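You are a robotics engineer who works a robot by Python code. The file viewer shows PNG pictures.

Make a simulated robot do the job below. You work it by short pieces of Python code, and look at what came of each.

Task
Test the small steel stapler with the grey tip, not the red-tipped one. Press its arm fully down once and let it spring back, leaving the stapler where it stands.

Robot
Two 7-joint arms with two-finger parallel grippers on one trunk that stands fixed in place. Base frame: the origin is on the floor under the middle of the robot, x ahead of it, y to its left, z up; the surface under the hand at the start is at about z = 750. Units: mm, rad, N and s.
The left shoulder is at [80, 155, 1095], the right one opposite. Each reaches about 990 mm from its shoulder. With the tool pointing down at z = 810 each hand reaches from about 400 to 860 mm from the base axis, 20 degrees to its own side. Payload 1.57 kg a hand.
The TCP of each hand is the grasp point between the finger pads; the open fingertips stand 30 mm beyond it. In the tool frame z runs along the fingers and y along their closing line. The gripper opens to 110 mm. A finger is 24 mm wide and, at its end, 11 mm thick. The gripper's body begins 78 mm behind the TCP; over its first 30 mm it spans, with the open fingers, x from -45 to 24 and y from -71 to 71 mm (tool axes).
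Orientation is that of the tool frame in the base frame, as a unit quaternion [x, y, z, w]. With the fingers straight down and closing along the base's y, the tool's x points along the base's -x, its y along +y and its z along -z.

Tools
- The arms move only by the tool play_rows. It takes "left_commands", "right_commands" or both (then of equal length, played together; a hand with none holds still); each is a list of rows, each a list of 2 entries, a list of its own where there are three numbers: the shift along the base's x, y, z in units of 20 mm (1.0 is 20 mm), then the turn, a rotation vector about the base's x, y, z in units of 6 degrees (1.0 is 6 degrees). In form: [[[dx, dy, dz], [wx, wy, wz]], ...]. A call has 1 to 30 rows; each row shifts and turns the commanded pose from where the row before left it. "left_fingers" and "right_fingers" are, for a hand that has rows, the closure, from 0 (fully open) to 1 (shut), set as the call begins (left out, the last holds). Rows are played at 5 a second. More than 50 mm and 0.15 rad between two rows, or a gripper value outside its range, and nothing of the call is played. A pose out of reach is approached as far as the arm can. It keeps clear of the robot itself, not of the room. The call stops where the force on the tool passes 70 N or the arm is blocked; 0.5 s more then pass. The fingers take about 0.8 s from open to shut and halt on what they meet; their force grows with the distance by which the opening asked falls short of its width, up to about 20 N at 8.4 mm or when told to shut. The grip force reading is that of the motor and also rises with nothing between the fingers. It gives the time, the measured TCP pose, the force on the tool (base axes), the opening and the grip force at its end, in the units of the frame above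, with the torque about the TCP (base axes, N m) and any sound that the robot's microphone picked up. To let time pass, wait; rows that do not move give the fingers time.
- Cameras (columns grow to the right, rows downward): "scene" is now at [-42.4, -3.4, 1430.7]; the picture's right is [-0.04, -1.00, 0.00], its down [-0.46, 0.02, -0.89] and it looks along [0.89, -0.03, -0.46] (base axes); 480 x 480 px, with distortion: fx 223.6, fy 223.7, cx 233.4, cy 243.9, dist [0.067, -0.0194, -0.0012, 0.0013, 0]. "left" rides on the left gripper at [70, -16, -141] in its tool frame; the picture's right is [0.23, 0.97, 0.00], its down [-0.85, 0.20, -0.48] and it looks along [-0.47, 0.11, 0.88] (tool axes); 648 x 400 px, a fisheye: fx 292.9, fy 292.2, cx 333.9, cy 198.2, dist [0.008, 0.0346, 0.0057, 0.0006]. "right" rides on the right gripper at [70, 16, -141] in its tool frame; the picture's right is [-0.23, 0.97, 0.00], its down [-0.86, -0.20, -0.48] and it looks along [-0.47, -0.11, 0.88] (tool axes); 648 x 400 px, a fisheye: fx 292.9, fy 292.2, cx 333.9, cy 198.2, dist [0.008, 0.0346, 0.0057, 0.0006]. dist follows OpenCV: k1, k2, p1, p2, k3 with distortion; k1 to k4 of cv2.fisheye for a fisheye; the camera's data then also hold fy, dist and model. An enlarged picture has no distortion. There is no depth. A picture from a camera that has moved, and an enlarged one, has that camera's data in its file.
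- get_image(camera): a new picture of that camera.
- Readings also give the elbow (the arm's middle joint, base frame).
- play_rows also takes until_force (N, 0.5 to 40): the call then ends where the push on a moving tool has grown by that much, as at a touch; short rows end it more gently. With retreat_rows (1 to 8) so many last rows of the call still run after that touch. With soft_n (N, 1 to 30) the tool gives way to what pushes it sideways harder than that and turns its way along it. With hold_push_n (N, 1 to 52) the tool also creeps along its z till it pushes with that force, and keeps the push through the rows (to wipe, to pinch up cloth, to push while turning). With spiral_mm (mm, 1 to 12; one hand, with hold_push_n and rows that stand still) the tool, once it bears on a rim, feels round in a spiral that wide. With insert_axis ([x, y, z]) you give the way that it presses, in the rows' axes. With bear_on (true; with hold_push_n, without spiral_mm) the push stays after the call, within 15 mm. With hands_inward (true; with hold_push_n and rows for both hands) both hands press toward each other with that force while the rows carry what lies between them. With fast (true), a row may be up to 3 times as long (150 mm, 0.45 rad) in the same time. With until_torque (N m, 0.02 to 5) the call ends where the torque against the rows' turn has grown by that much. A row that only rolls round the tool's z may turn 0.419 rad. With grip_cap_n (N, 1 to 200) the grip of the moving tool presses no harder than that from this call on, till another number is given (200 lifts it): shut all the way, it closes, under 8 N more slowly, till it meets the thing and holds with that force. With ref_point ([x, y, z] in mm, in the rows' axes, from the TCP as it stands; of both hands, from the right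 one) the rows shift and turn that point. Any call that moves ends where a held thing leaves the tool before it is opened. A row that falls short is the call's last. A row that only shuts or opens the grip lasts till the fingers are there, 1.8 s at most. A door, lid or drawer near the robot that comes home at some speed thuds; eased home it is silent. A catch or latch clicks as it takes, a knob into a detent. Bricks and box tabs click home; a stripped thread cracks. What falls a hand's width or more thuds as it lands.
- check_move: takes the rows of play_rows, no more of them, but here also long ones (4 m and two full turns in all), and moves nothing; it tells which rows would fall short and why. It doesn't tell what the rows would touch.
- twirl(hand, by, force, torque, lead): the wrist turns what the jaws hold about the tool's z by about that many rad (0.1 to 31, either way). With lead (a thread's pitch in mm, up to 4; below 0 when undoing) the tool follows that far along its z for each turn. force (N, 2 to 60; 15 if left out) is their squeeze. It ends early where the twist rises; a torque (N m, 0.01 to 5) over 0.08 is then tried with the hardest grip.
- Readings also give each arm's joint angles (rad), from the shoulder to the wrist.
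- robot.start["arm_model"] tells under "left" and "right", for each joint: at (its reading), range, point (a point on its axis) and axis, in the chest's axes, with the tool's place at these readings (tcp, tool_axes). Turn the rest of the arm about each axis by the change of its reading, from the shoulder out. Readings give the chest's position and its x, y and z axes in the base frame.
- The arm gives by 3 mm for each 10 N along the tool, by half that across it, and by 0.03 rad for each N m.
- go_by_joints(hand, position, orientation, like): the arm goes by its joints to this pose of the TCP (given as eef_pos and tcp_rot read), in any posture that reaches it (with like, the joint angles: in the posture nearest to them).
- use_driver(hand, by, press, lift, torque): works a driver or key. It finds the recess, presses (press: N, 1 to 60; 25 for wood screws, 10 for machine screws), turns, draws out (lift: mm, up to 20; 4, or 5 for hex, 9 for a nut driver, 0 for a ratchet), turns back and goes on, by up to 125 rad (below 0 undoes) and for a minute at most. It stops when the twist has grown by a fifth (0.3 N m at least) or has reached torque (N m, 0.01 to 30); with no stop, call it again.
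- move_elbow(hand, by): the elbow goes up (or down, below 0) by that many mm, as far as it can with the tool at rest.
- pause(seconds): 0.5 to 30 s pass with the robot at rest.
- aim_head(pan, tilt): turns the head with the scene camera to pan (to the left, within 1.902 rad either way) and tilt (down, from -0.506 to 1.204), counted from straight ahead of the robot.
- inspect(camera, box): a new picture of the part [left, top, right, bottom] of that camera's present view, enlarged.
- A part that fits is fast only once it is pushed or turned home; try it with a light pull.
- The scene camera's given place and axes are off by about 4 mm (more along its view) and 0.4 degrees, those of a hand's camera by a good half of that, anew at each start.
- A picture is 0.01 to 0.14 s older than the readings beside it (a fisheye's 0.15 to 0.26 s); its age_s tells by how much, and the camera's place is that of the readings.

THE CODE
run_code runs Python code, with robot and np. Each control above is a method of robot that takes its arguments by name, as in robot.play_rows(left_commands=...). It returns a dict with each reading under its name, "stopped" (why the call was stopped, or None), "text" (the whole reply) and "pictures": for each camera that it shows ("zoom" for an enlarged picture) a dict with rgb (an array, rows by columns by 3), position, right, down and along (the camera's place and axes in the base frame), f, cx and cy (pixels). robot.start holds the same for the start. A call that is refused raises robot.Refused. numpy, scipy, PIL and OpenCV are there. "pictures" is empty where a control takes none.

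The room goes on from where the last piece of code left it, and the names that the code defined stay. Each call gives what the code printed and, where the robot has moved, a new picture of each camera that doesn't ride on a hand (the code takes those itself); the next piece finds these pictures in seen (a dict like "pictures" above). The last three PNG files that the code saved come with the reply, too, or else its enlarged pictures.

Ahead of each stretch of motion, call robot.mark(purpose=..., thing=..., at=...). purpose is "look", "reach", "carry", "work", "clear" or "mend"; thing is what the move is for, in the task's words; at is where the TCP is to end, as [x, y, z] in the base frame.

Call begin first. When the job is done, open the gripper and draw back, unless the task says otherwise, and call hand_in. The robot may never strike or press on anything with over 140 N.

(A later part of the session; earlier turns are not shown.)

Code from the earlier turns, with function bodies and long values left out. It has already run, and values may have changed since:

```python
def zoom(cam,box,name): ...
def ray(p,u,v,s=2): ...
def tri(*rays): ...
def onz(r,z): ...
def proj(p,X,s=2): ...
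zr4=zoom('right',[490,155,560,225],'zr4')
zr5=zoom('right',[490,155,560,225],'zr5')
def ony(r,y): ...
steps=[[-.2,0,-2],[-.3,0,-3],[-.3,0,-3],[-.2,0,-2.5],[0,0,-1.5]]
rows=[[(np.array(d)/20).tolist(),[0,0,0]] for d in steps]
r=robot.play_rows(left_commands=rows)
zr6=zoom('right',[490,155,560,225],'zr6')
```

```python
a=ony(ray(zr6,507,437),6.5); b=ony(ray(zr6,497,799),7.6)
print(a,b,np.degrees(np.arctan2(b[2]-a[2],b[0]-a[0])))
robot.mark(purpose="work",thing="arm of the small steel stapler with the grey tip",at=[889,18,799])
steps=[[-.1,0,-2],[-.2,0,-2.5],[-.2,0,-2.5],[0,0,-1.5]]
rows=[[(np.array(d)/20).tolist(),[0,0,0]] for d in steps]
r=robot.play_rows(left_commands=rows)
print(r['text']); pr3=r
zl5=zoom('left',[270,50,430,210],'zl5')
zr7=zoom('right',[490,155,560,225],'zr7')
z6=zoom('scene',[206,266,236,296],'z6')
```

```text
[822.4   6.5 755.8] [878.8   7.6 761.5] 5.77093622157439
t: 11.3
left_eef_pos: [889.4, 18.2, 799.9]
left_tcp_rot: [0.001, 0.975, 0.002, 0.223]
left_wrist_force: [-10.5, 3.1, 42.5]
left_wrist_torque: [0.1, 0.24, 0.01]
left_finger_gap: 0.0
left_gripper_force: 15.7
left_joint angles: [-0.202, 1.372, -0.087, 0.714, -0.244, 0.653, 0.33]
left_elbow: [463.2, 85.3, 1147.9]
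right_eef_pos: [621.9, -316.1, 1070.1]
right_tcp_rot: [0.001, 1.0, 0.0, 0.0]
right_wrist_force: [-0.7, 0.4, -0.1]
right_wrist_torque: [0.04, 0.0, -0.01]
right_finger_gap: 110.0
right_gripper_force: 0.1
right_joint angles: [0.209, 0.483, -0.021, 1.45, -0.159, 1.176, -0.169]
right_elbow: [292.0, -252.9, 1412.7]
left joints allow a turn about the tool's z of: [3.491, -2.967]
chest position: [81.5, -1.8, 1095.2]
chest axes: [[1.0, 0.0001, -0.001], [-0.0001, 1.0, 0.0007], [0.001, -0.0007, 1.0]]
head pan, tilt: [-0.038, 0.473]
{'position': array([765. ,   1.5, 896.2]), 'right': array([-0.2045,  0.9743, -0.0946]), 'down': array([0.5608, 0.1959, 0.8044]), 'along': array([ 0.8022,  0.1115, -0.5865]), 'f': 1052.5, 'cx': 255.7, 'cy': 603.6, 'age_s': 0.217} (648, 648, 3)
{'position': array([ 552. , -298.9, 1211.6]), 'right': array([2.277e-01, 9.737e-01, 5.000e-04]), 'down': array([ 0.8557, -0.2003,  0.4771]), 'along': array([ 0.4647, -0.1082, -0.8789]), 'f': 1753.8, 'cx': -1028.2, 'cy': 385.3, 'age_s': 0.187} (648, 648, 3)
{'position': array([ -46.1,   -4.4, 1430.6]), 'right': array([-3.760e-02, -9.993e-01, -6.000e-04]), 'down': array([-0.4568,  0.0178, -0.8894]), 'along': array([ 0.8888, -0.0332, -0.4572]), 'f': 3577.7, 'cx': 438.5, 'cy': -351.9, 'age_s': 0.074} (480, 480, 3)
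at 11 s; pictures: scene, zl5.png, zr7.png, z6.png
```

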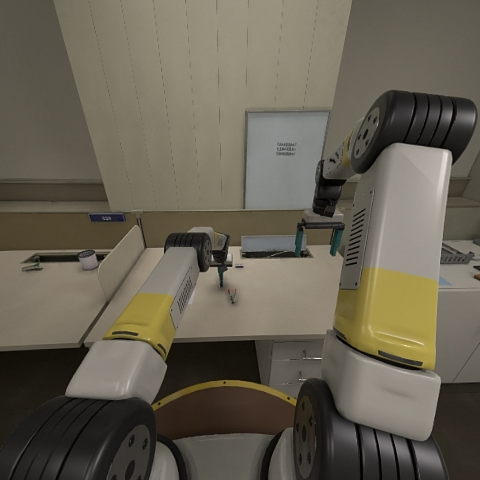

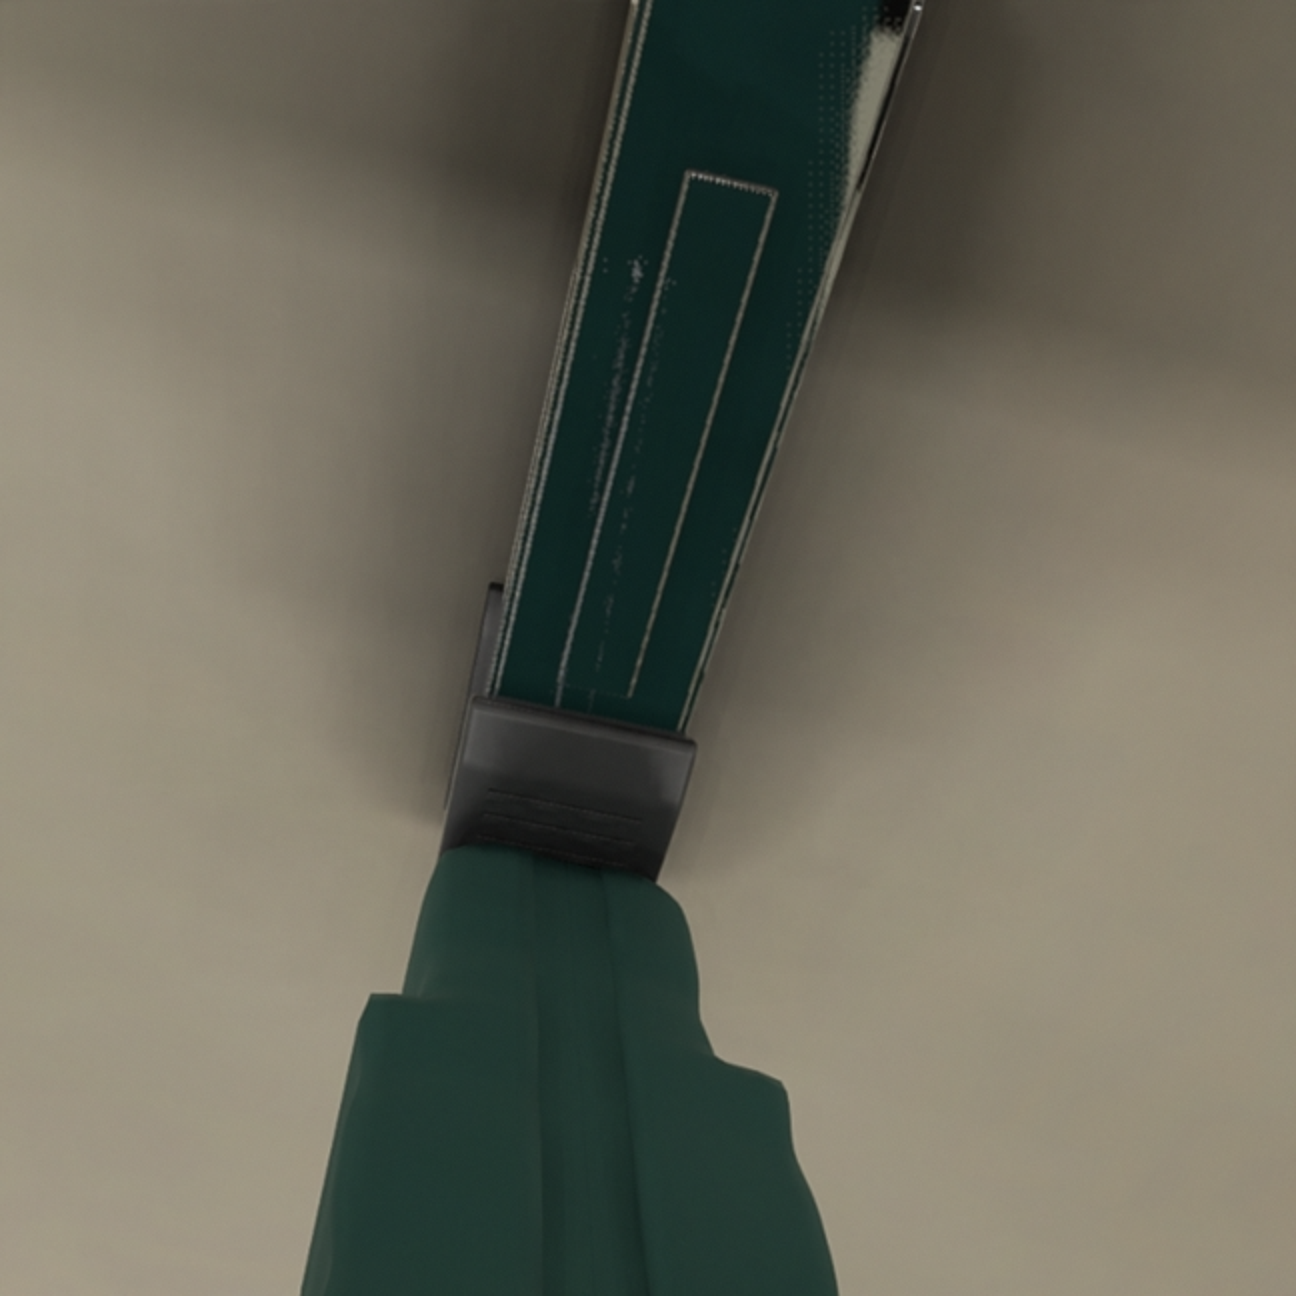

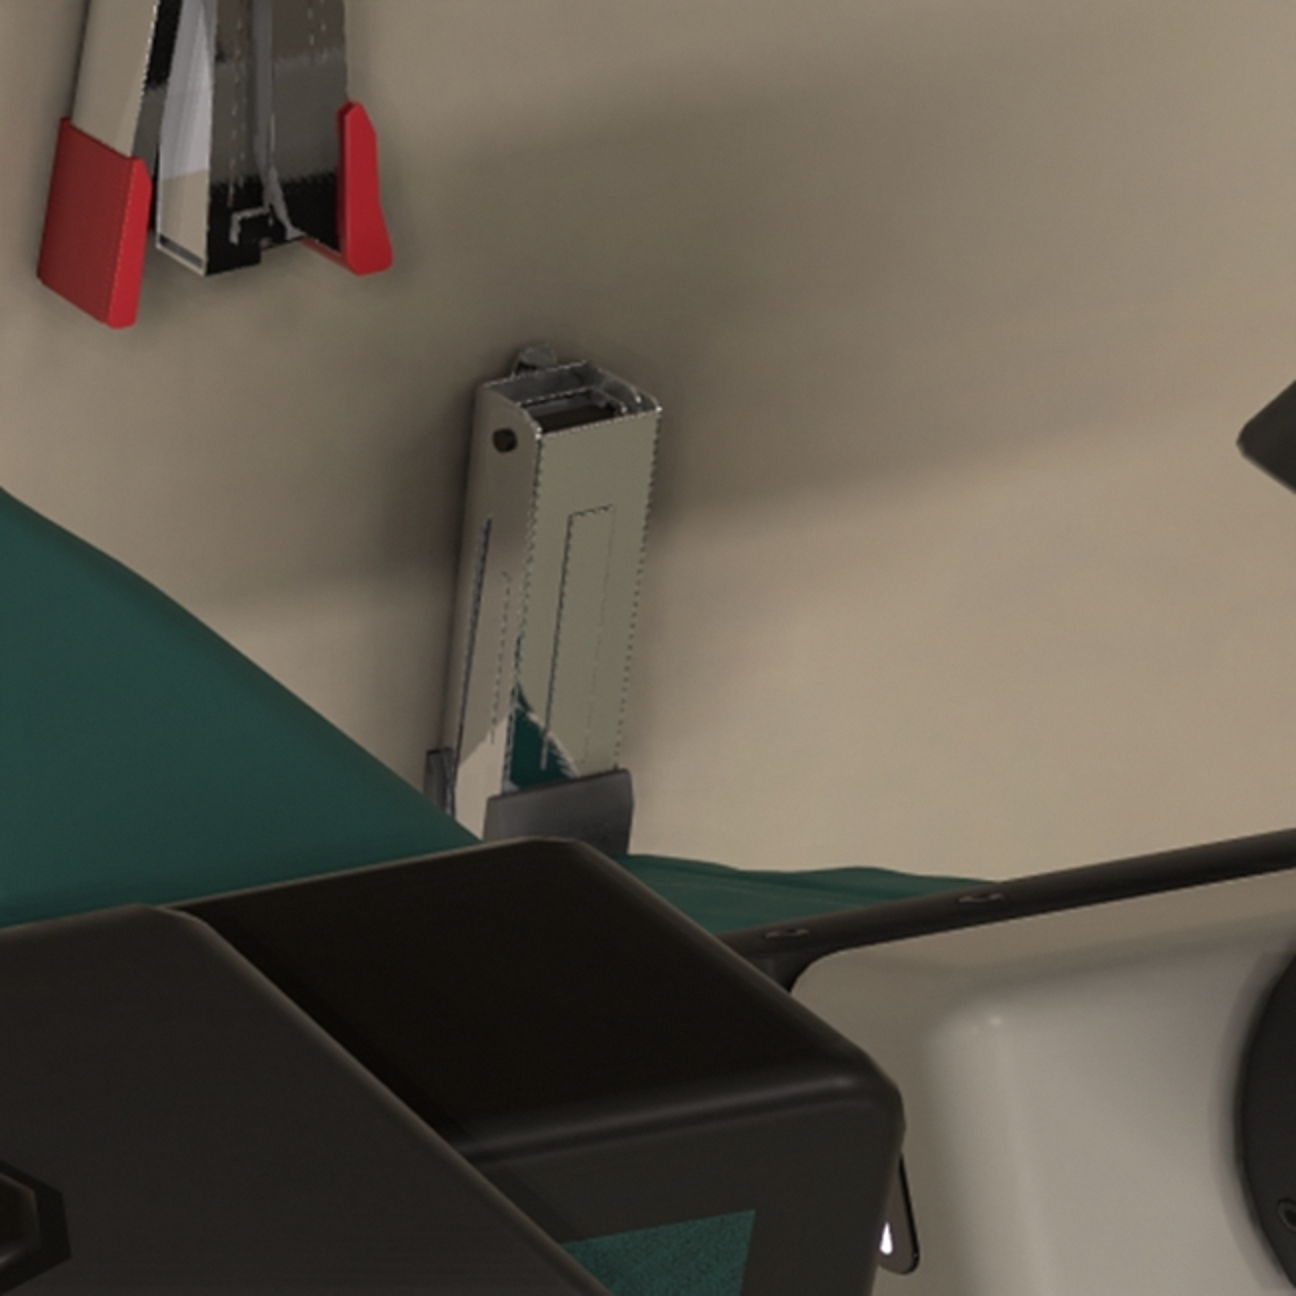

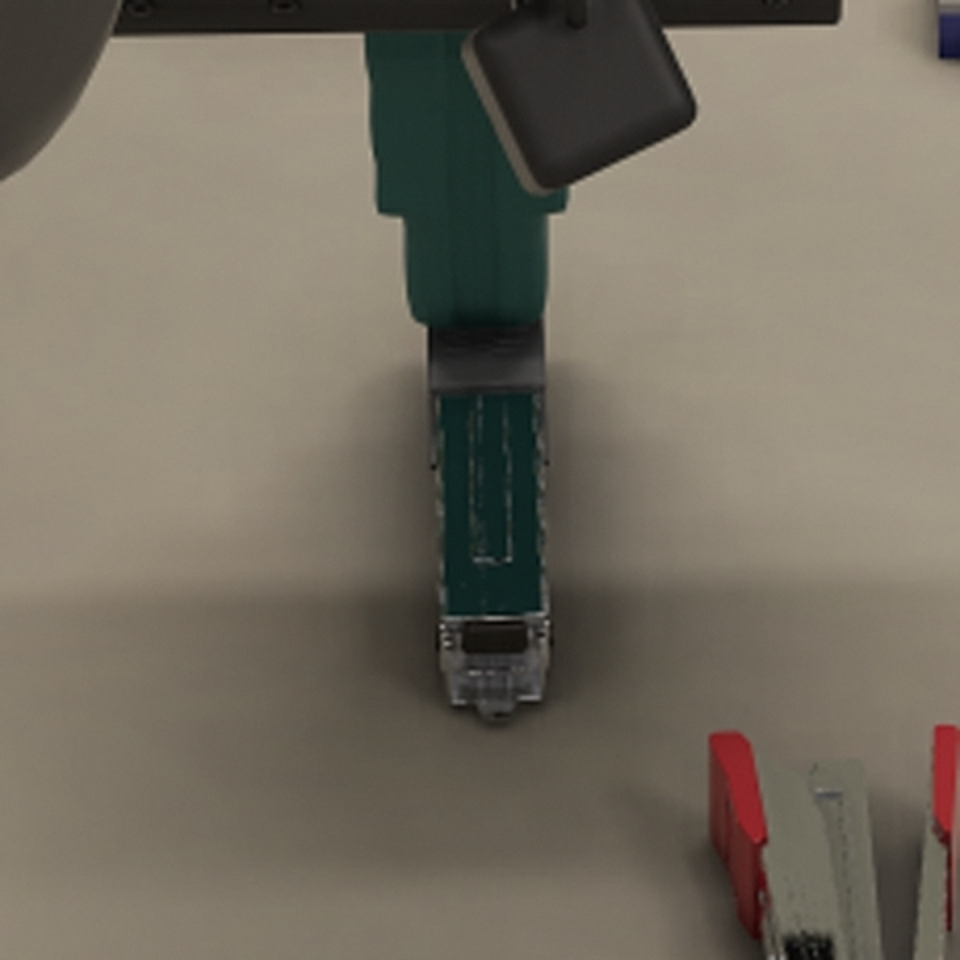

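```python
robot.mark(purpose="work",thing="arm of the small steel stapler with the grey tip (let it spring back)",at=[884,18,845])
steps=[[.2,0,4],[.5,0,7],[.5,0,8],[0,0,7],[-1,0,6],[-1.4,0,5],[-1.4,0,5],[-.5,0,8],[-1,0,11],[-2,0,13]]
rows=[[(np.array(d)/20).tolist(),[0,0,0]] for d in steps]
r=robot.play_rows(left_commands=rows)
t1=r['text']
if r['stopped'] is None:
    pos=np.array(r['left_eef_pos']); D=np.array([-110,50,85.])
    robot.mark(purpose="clear",thing="small steel stapler with the grey tip",at=(pos+D).tolist())
    N=8; s=np.linspace(0,1,N+1); s=s*s*(3-2*s)
    P=np.array([2*t*(1-t)*np.array([-20,8,60.])+t*t*D for t in s])
    rows=[[((P[i+1]-P[i])/20).tolist(),[0,0,0]] for i in range(N)]
    r=robot.play_rows(left_commands=rows,left_fingers=0.0)
print(t1[:300]); print(r['text'])
zr8=zoom('right',[490,155,560,225],'zr8')
z7=zoom('scene',[206,266,236,296],'z7')
z8=zoom('scene',[190,240,270,320],'z8')
```

```text
t: 13.7
left_eef_pos: [880.8, 18.4, 849.8]
left_tcp_rot: [0.001, 0.976, 0.002, 0.217]
left_wrist_force: [0.5, 0.3, 0.4]
left_wrist_torque: [0.0, 0.0, 0.05]
left_finger_gap: 0.0
left_gripper_force: 16.1
left_joint angles: [-0.222, 1.241, -0.091, 0.838, -0.241, 0.674, 0.332]
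left_elbow: [454.7, 91.1, 
t: 16.4
left_eef_pos: [771.5, 68.6, 932.7]
left_tcp_rot: [0.001, 0.976, 0.0, 0.217]
left_wrist_force: [-0.2, -0.4, 0.2]
left_wrist_torque: [-0.02, 0.01, 0.01]
left_finger_gap: 109.9
left_gripper_force: 0.1
left_joint angles: [-0.251, 0.792, -0.143, 1.508, -0.267, 0.445, 0.354]
left_elbow: [378.2, 124.5, 1349.0]
right_eef_pos: [623.3, -316.0, 1070.7]
right_tcp_rot: [0.001, 1.0, 0.0, 0.0]
right_wrist_force: [0.0, -0.5, -0.6]
right_wrist_torque: [0.01, -0.02, 0.01]
right_finger_gap: 110.0
right_gripper_force: 0.1
right_joint angles: [0.209, 0.475, -0.021, 1.461, -0.157, 1.173, -0.171]
right_elbow: [288.9, -250.2, 1413.9]
left joints allow a turn about the tool's z of: [4.014, -3.665]
chest position: [84.3, -0.9, 1094.0]
chest axes: [[1.0, 0.0, -0.0038], [0.0, 1.0, 0.0006], [0.0038, -0.0006, 1.0]]
head pan, tilt: [-0.038, 0.473]
{'position': array([ 553.4, -298.8, 1210.9]), 'right': array([ 2.269e-01,  9.739e-01, -1.000e-04]), 'down': array([ 0.8557, -0.1993,  0.4774]), 'along': array([ 0.465 , -0.1084, -0.8786]), 'f': 1753.8, 'cx': -1028.2, 'cy': 385.3, 'age_s': 0.196} (648, 648, 3)
{'position': array([ -42.1,   -4.4, 1430.7]), 'right': array([-3.770e-02, -9.993e-01, -5.000e-04]), 'down': array([-0.4593,  0.0177, -0.8881]), 'along': array([ 0.8875, -0.0332, -0.4596]), 'f': 3577.7, 'cx': 438.5, 'cy': -351.9, 'age_s': 0.083} (480, 480, 3)
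{'position': array([ -42.1,   -4.4, 1430.7]), 'right': array([-3.770e-02, -9.993e-01, -5.000e-04]), 'down': array([-0.4593,  0.0177, -0.8881]), 'along': array([ 0.8875, -0.0332, -0.4596]), 'f': 1343.8, 'cx': 260.5, 'cy': 24.5, 'age_s': 0.083} (480, 480, 3)
at 16 s; pictures: scene, zr8.png, z7.png, z8.png
```

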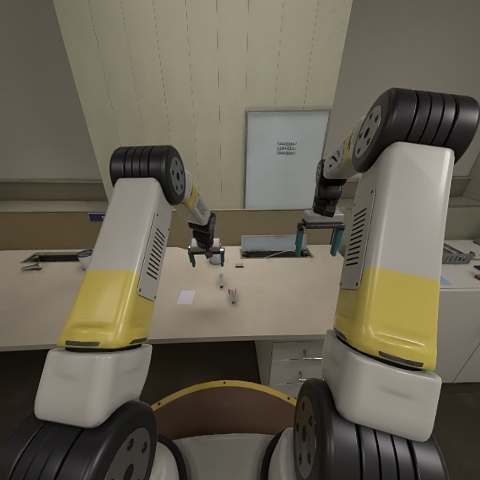

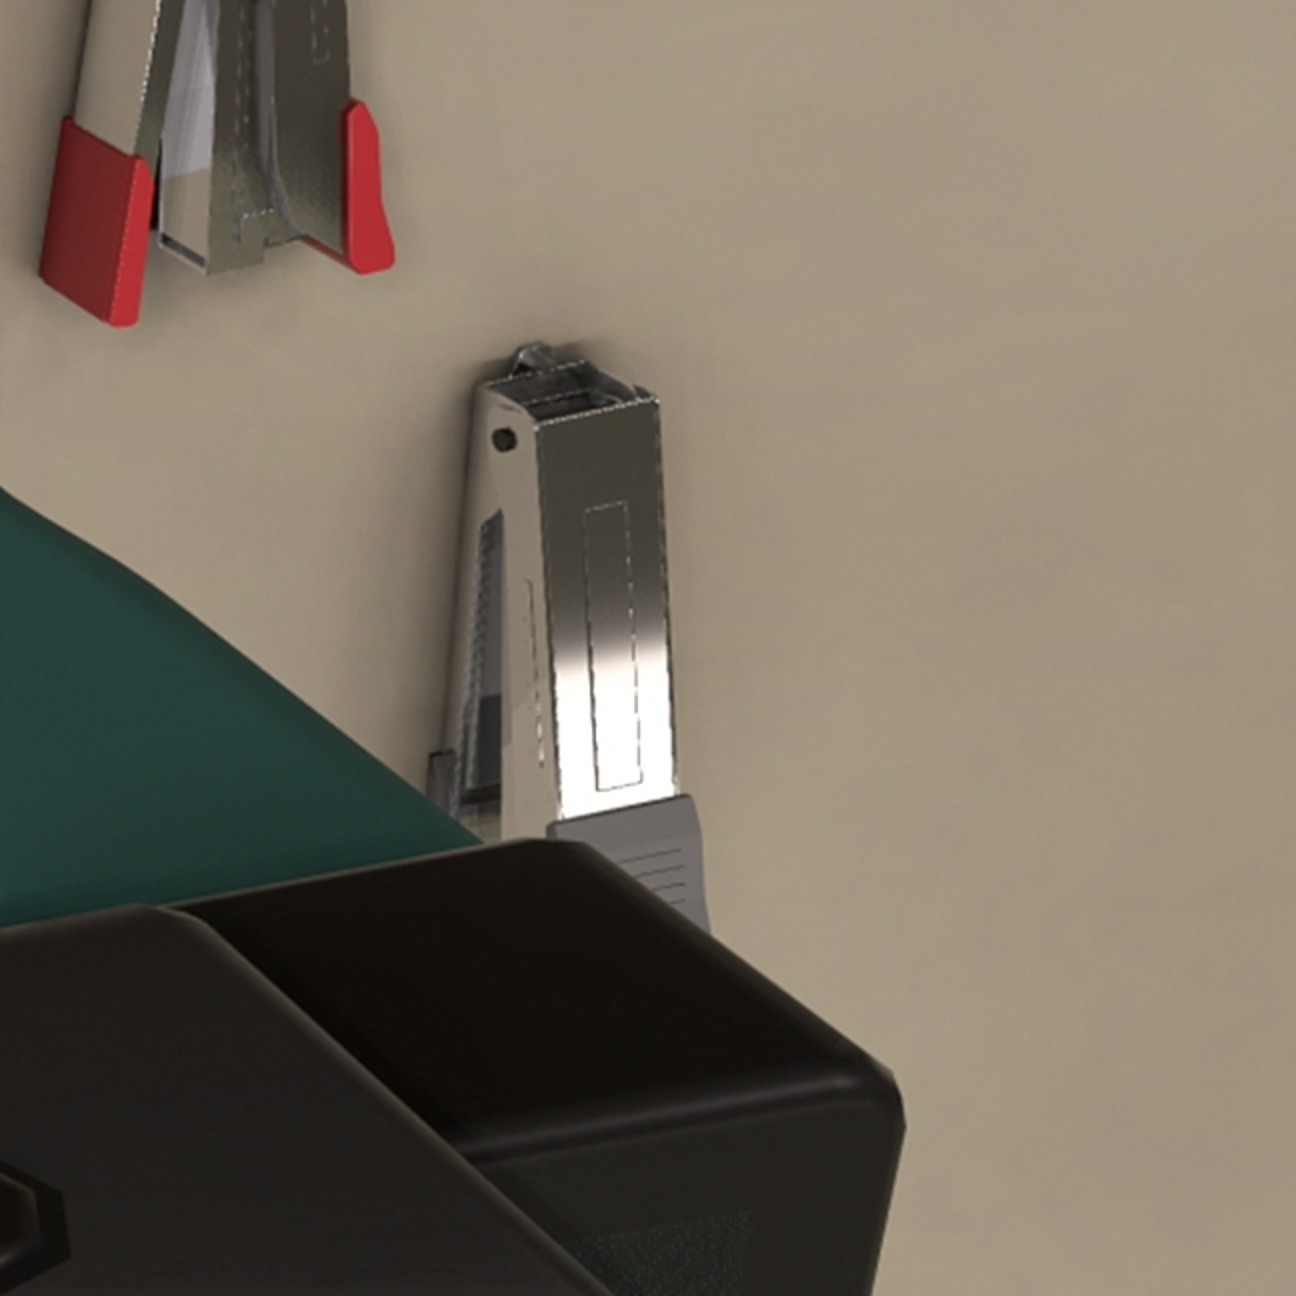

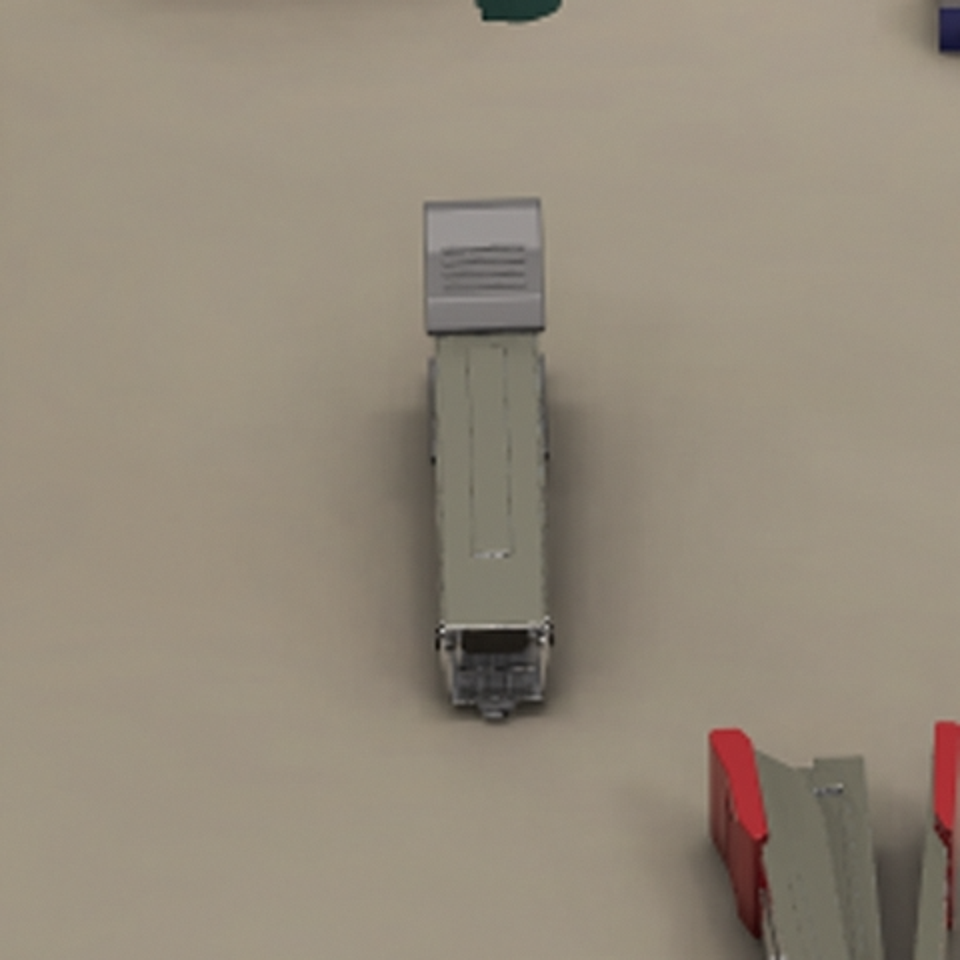

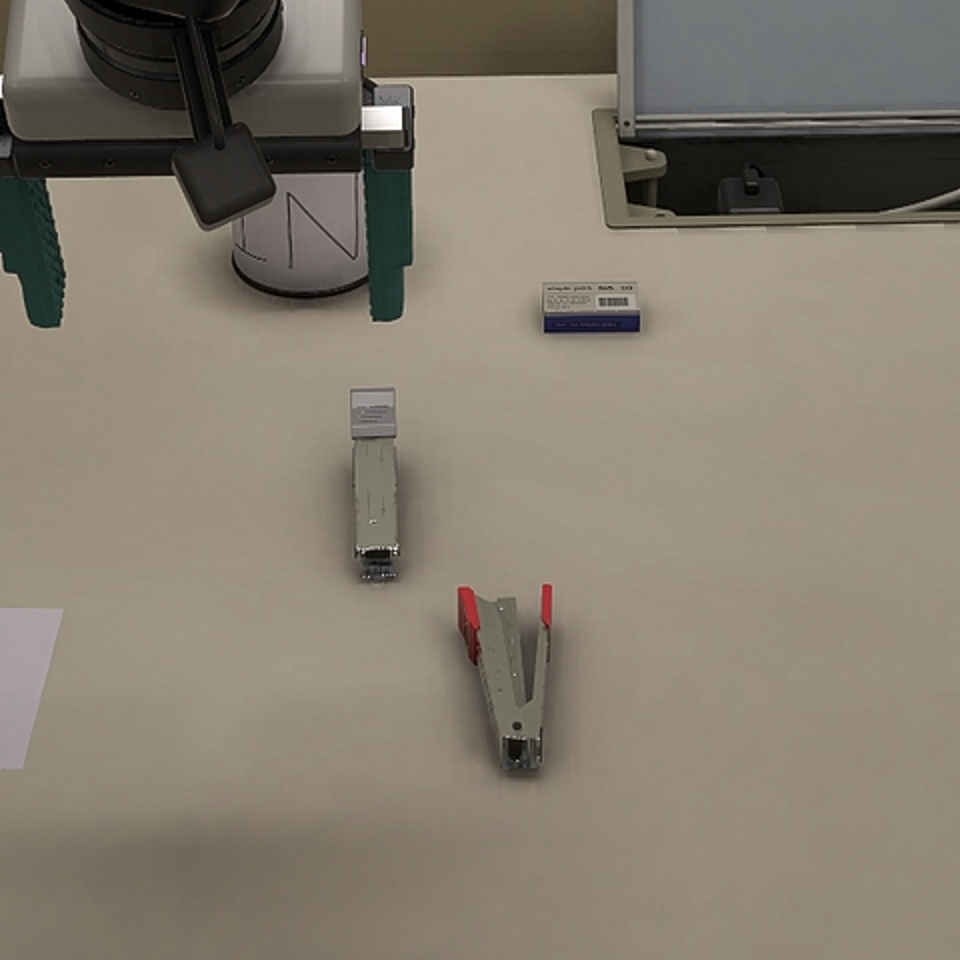

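Request:
hand_in()

```text
Handed in.
```

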